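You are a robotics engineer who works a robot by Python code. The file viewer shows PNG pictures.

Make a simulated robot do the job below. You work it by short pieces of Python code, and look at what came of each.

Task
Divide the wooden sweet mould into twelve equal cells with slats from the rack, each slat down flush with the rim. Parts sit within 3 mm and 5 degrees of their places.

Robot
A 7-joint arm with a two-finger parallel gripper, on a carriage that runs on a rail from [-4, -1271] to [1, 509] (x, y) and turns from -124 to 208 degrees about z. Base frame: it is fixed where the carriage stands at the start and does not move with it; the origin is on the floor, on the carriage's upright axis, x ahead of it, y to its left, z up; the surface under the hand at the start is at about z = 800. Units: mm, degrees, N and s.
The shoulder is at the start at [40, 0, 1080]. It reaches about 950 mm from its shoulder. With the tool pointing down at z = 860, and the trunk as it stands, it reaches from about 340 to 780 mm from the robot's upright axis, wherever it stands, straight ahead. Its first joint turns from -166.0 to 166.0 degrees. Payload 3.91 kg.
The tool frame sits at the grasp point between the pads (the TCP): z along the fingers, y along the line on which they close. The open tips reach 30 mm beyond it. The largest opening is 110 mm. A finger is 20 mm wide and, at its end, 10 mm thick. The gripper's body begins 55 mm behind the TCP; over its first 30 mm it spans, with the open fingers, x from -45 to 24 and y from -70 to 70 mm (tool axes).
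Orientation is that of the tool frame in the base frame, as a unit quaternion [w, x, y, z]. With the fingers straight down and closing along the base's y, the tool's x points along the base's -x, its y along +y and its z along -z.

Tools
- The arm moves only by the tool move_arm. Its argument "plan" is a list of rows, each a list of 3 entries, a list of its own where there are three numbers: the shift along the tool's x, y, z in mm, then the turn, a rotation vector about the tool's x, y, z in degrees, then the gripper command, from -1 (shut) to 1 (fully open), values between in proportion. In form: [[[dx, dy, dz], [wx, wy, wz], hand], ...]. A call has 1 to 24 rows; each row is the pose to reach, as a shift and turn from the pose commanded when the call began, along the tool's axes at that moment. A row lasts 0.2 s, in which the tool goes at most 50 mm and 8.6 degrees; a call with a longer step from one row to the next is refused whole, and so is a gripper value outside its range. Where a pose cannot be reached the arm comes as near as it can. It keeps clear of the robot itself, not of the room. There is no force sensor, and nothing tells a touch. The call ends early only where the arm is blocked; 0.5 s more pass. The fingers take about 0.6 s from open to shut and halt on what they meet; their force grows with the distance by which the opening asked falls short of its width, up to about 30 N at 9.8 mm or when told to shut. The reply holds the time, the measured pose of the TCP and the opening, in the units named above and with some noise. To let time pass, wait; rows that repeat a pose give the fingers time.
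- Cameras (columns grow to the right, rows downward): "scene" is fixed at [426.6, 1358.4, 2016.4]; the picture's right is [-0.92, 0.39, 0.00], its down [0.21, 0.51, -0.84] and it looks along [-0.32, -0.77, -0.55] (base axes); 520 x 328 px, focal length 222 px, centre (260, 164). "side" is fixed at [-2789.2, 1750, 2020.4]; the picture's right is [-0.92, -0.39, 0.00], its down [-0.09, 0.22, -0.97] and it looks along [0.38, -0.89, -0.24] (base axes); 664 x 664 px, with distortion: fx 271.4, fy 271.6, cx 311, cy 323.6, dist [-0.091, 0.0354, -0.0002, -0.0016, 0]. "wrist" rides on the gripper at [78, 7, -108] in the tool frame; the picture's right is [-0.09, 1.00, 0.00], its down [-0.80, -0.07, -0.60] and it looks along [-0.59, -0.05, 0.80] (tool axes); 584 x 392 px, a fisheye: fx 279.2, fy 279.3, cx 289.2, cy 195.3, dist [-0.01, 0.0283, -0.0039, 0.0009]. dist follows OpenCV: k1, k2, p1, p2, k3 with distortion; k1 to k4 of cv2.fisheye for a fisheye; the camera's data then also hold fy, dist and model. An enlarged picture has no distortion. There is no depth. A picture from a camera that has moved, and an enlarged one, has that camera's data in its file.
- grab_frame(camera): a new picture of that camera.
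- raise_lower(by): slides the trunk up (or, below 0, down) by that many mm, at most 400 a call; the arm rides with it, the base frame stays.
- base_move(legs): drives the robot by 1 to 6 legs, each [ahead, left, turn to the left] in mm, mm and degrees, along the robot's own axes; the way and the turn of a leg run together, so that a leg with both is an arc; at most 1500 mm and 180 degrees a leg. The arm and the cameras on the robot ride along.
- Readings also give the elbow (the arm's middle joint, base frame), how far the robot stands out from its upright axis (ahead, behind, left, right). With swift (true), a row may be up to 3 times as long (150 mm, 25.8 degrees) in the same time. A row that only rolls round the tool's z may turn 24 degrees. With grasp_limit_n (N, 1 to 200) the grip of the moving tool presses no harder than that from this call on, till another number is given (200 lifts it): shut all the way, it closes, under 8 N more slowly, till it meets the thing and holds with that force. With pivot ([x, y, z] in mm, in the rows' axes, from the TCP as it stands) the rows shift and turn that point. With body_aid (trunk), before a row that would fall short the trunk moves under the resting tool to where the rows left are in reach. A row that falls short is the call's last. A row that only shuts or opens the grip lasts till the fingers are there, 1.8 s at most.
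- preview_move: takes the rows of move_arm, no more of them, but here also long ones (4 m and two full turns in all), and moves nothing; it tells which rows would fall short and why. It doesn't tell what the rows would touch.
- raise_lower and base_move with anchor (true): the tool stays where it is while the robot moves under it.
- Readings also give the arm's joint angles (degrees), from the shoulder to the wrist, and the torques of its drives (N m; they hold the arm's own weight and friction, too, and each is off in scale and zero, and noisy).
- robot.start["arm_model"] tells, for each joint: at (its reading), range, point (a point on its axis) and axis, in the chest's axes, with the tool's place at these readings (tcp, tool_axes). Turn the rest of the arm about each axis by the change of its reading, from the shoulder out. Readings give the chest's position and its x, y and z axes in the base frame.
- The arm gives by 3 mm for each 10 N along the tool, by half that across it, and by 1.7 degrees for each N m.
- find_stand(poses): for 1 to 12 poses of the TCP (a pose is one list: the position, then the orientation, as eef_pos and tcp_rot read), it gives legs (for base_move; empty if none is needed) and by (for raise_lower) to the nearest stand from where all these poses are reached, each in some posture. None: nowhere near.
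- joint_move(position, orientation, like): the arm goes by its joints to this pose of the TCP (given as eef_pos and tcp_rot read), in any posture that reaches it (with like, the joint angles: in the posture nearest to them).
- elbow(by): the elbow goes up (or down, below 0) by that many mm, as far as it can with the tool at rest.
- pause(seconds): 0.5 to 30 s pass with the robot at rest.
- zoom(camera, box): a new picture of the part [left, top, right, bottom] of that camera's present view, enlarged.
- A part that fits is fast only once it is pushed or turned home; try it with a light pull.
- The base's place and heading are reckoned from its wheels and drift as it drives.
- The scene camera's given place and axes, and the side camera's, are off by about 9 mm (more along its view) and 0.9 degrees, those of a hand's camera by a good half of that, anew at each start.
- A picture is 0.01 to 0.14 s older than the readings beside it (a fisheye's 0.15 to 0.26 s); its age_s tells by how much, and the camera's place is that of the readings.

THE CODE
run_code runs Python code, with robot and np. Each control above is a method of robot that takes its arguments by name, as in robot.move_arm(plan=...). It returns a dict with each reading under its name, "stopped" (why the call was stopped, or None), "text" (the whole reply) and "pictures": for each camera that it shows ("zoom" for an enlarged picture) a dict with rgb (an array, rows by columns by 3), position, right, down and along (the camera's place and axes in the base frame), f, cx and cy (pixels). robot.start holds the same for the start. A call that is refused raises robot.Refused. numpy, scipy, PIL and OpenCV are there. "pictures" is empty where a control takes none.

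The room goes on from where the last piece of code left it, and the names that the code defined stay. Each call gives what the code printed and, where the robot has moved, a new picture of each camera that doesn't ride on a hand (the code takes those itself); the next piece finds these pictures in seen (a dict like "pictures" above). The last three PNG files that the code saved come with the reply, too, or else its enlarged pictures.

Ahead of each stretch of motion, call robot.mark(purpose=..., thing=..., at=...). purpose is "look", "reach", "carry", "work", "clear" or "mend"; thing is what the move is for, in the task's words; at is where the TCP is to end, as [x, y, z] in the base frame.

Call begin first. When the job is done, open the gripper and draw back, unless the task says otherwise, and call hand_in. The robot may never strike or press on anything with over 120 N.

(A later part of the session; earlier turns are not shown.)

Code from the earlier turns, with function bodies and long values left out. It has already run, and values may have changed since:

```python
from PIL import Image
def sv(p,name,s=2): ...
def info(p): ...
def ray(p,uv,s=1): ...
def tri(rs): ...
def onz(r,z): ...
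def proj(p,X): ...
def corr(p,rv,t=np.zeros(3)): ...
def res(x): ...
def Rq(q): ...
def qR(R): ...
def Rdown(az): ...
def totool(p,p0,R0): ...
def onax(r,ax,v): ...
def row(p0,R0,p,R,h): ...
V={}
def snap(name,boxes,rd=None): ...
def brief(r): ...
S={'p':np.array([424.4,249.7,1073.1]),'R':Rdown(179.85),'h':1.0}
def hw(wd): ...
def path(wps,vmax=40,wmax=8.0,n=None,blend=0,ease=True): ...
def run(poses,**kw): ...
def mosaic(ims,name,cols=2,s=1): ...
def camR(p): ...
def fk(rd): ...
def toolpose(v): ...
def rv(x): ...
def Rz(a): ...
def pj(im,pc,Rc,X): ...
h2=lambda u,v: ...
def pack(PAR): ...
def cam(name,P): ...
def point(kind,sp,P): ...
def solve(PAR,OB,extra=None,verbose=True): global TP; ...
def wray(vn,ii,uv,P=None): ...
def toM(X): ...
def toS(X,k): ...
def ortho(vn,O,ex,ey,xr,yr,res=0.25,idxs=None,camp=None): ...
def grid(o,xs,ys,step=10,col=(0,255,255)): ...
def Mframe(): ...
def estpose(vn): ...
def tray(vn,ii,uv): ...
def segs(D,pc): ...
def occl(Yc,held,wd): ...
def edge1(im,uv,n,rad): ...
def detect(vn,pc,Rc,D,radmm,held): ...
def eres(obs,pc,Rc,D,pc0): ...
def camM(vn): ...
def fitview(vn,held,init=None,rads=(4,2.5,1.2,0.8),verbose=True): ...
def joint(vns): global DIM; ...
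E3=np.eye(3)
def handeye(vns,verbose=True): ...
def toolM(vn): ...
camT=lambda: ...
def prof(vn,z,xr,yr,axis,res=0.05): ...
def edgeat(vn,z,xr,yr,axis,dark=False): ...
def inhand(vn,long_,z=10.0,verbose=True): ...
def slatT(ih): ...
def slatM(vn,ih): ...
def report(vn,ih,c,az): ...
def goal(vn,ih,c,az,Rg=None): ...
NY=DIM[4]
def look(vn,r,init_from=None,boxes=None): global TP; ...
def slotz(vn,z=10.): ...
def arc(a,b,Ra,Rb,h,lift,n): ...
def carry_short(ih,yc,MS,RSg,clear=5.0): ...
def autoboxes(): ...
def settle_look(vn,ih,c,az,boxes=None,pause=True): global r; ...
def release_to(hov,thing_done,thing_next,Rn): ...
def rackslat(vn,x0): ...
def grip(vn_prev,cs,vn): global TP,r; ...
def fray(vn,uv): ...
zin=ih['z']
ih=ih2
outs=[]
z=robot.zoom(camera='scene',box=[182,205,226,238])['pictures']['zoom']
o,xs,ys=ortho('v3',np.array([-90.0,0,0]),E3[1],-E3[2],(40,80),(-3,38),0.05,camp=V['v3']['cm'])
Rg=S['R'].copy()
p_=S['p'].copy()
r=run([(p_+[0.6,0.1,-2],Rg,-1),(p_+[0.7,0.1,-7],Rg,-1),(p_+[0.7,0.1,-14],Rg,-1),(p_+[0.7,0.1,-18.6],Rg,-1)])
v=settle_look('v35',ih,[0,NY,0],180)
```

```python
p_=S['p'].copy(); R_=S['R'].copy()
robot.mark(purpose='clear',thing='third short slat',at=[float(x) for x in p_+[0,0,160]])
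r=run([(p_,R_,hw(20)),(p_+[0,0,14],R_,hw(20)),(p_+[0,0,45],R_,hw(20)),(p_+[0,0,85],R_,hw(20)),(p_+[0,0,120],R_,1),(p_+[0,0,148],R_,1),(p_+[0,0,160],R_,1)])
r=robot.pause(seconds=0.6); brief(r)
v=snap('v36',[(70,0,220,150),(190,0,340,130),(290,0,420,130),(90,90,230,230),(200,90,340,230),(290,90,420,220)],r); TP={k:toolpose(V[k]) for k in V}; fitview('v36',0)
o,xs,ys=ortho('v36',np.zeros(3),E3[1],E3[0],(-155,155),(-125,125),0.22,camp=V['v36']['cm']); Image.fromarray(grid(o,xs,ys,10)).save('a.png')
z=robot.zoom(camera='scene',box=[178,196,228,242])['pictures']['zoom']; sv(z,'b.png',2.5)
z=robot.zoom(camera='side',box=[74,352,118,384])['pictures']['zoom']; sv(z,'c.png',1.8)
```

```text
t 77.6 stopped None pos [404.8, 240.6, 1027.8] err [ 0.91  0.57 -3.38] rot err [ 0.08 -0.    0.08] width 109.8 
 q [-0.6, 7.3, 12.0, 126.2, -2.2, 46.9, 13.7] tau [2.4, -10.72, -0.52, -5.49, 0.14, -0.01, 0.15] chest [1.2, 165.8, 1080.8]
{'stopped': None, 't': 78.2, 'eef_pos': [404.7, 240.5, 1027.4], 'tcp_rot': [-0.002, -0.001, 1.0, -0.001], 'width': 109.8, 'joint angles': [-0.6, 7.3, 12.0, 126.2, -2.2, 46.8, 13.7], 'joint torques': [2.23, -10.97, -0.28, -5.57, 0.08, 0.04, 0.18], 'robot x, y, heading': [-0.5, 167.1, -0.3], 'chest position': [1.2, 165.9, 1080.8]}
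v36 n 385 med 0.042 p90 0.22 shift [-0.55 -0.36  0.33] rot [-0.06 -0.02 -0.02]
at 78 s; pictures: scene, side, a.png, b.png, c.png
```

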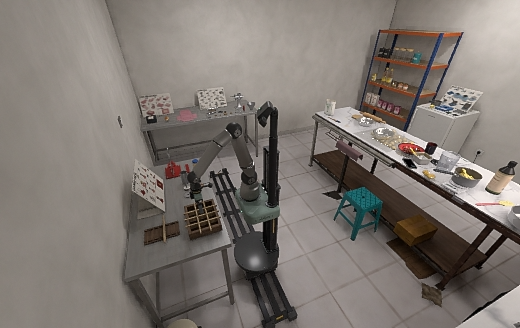

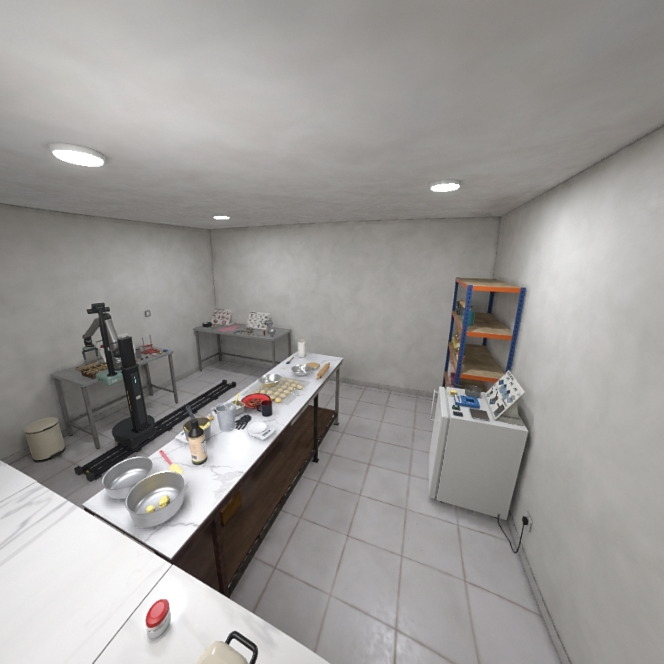

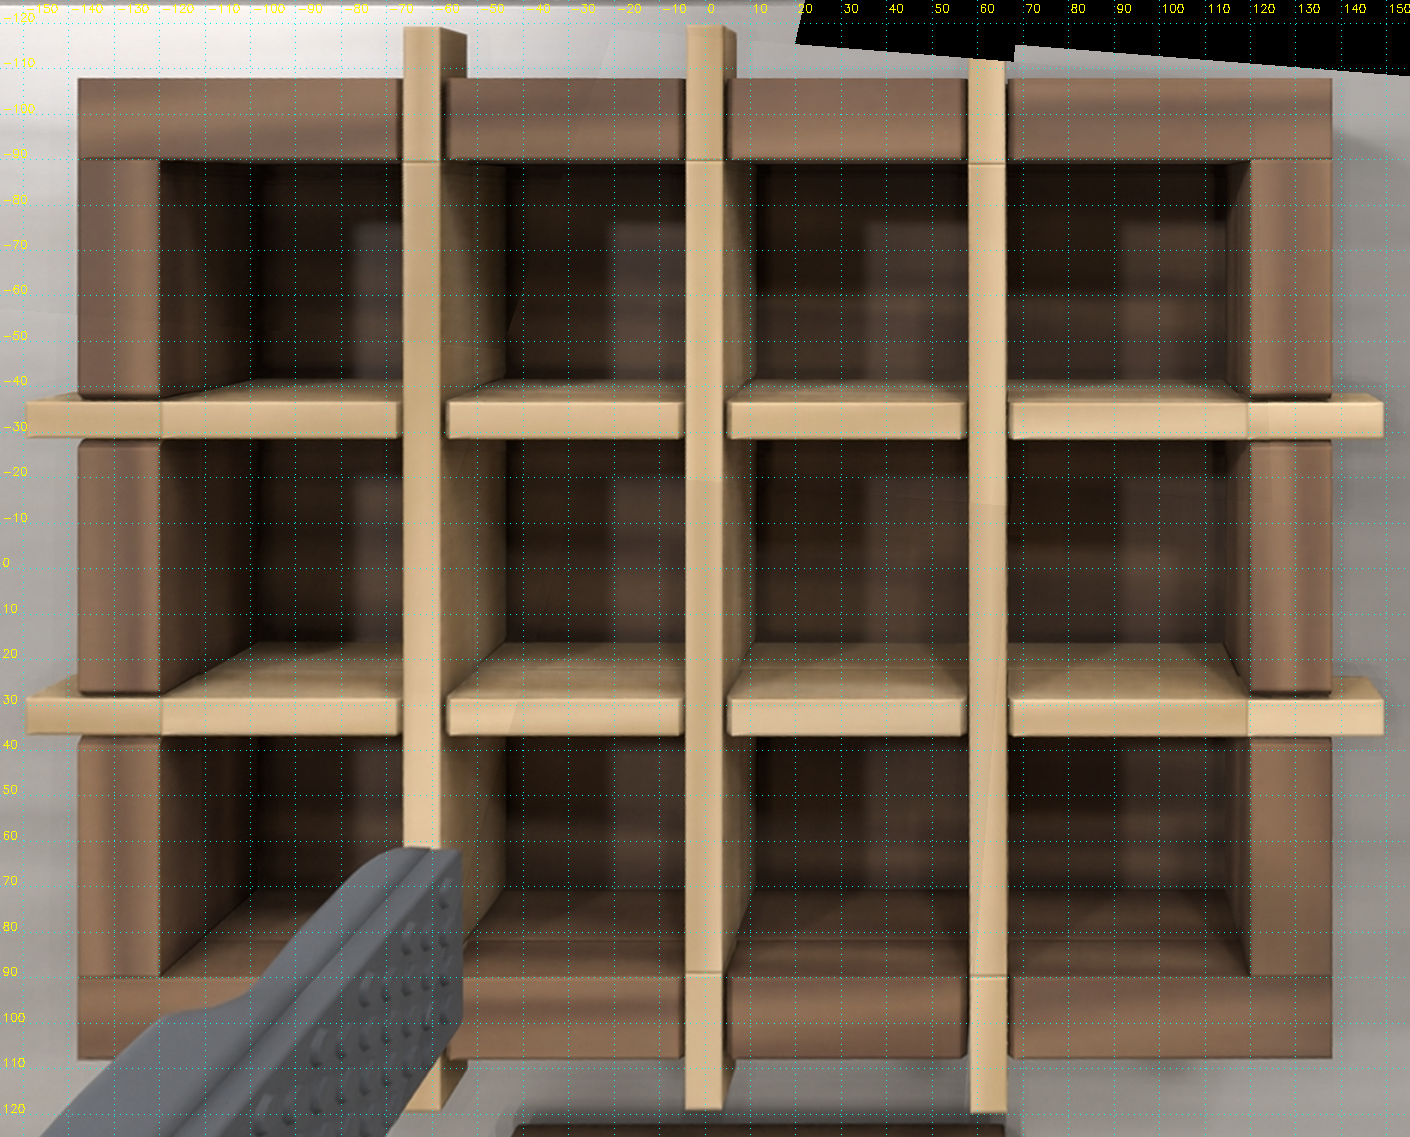

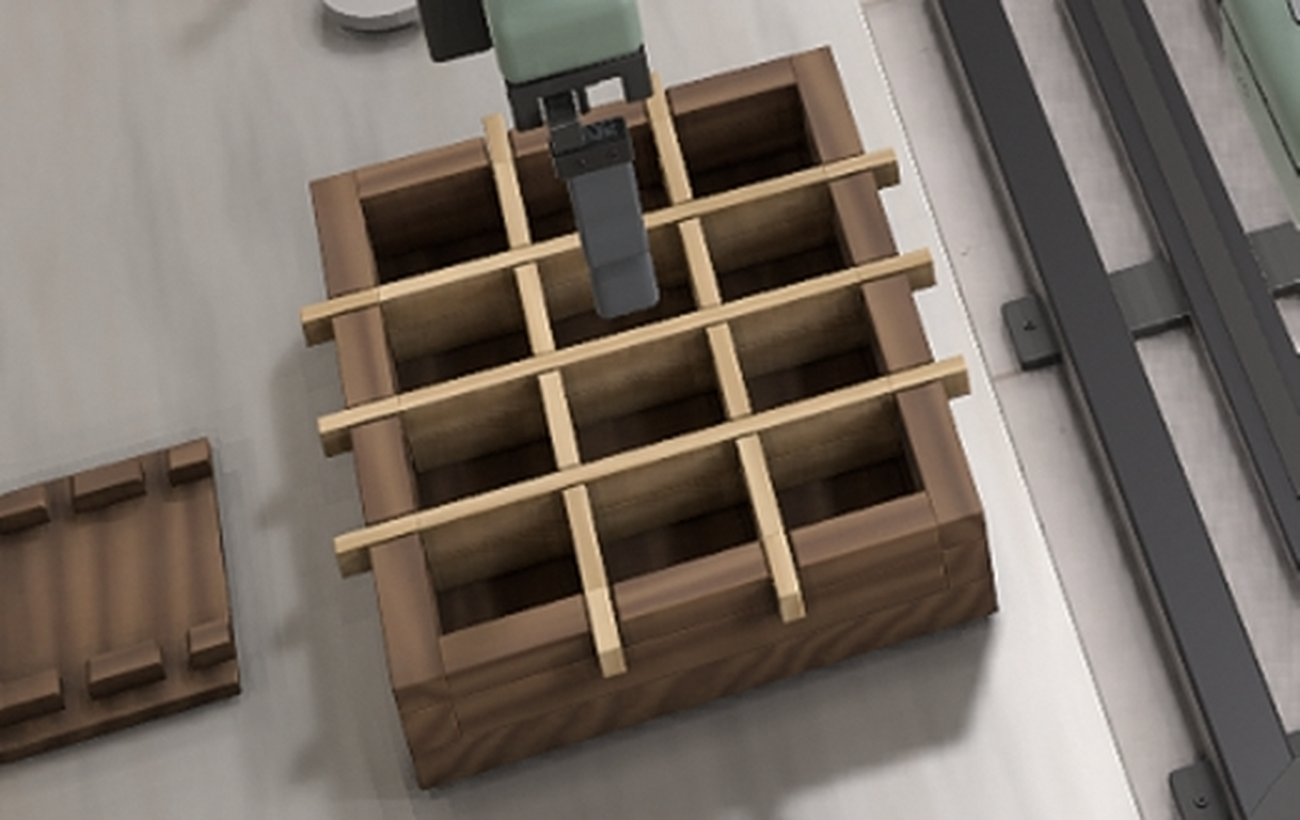

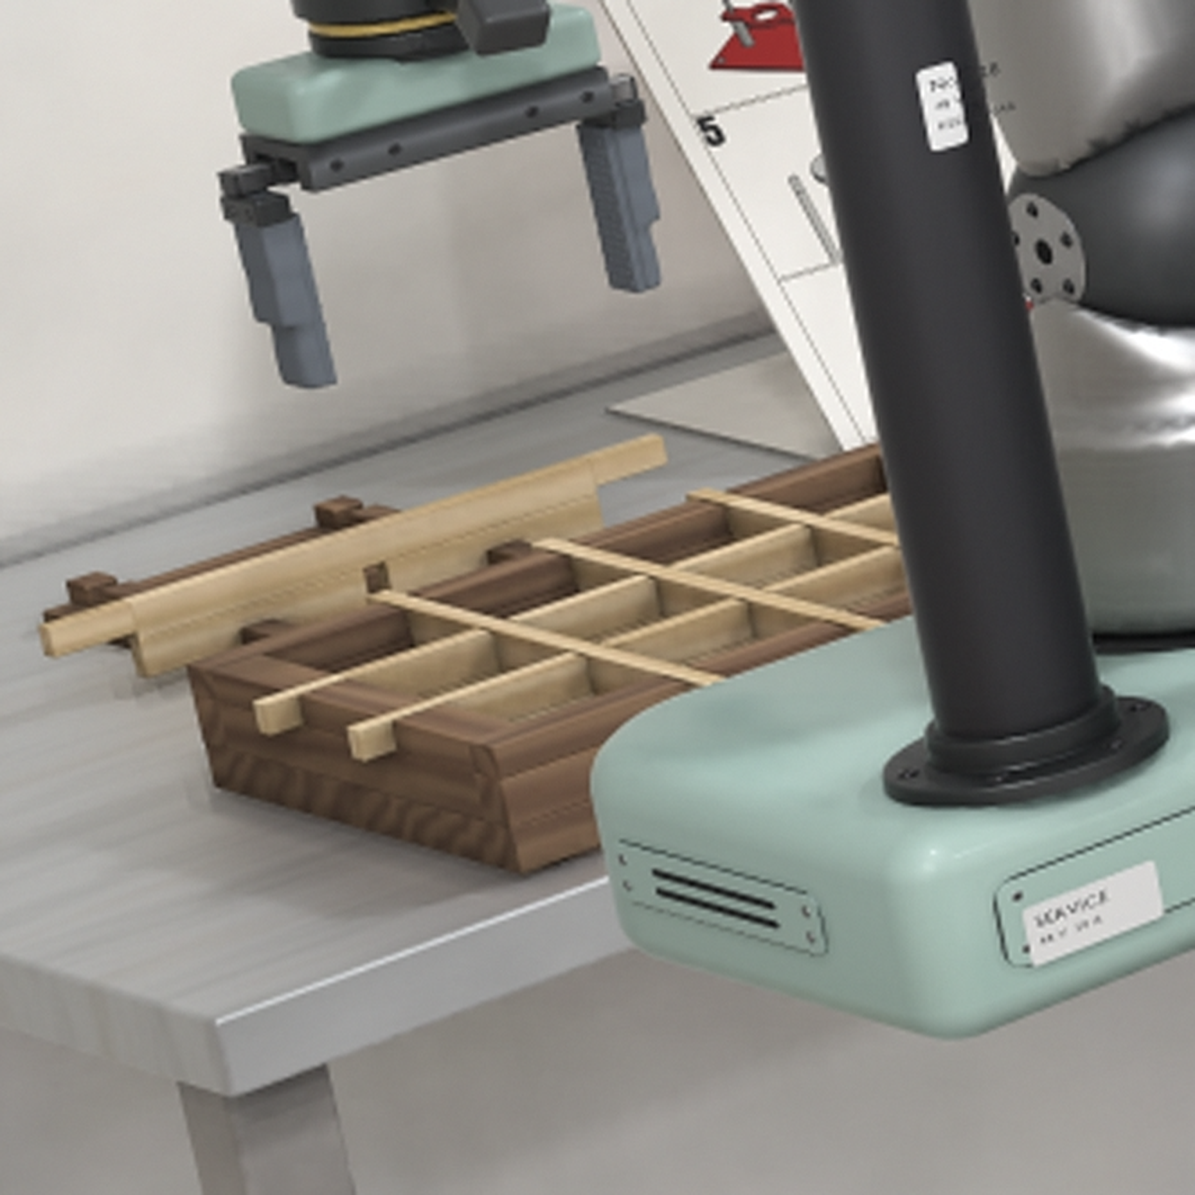

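Request:
hand_in()

```text
Handed in.
```

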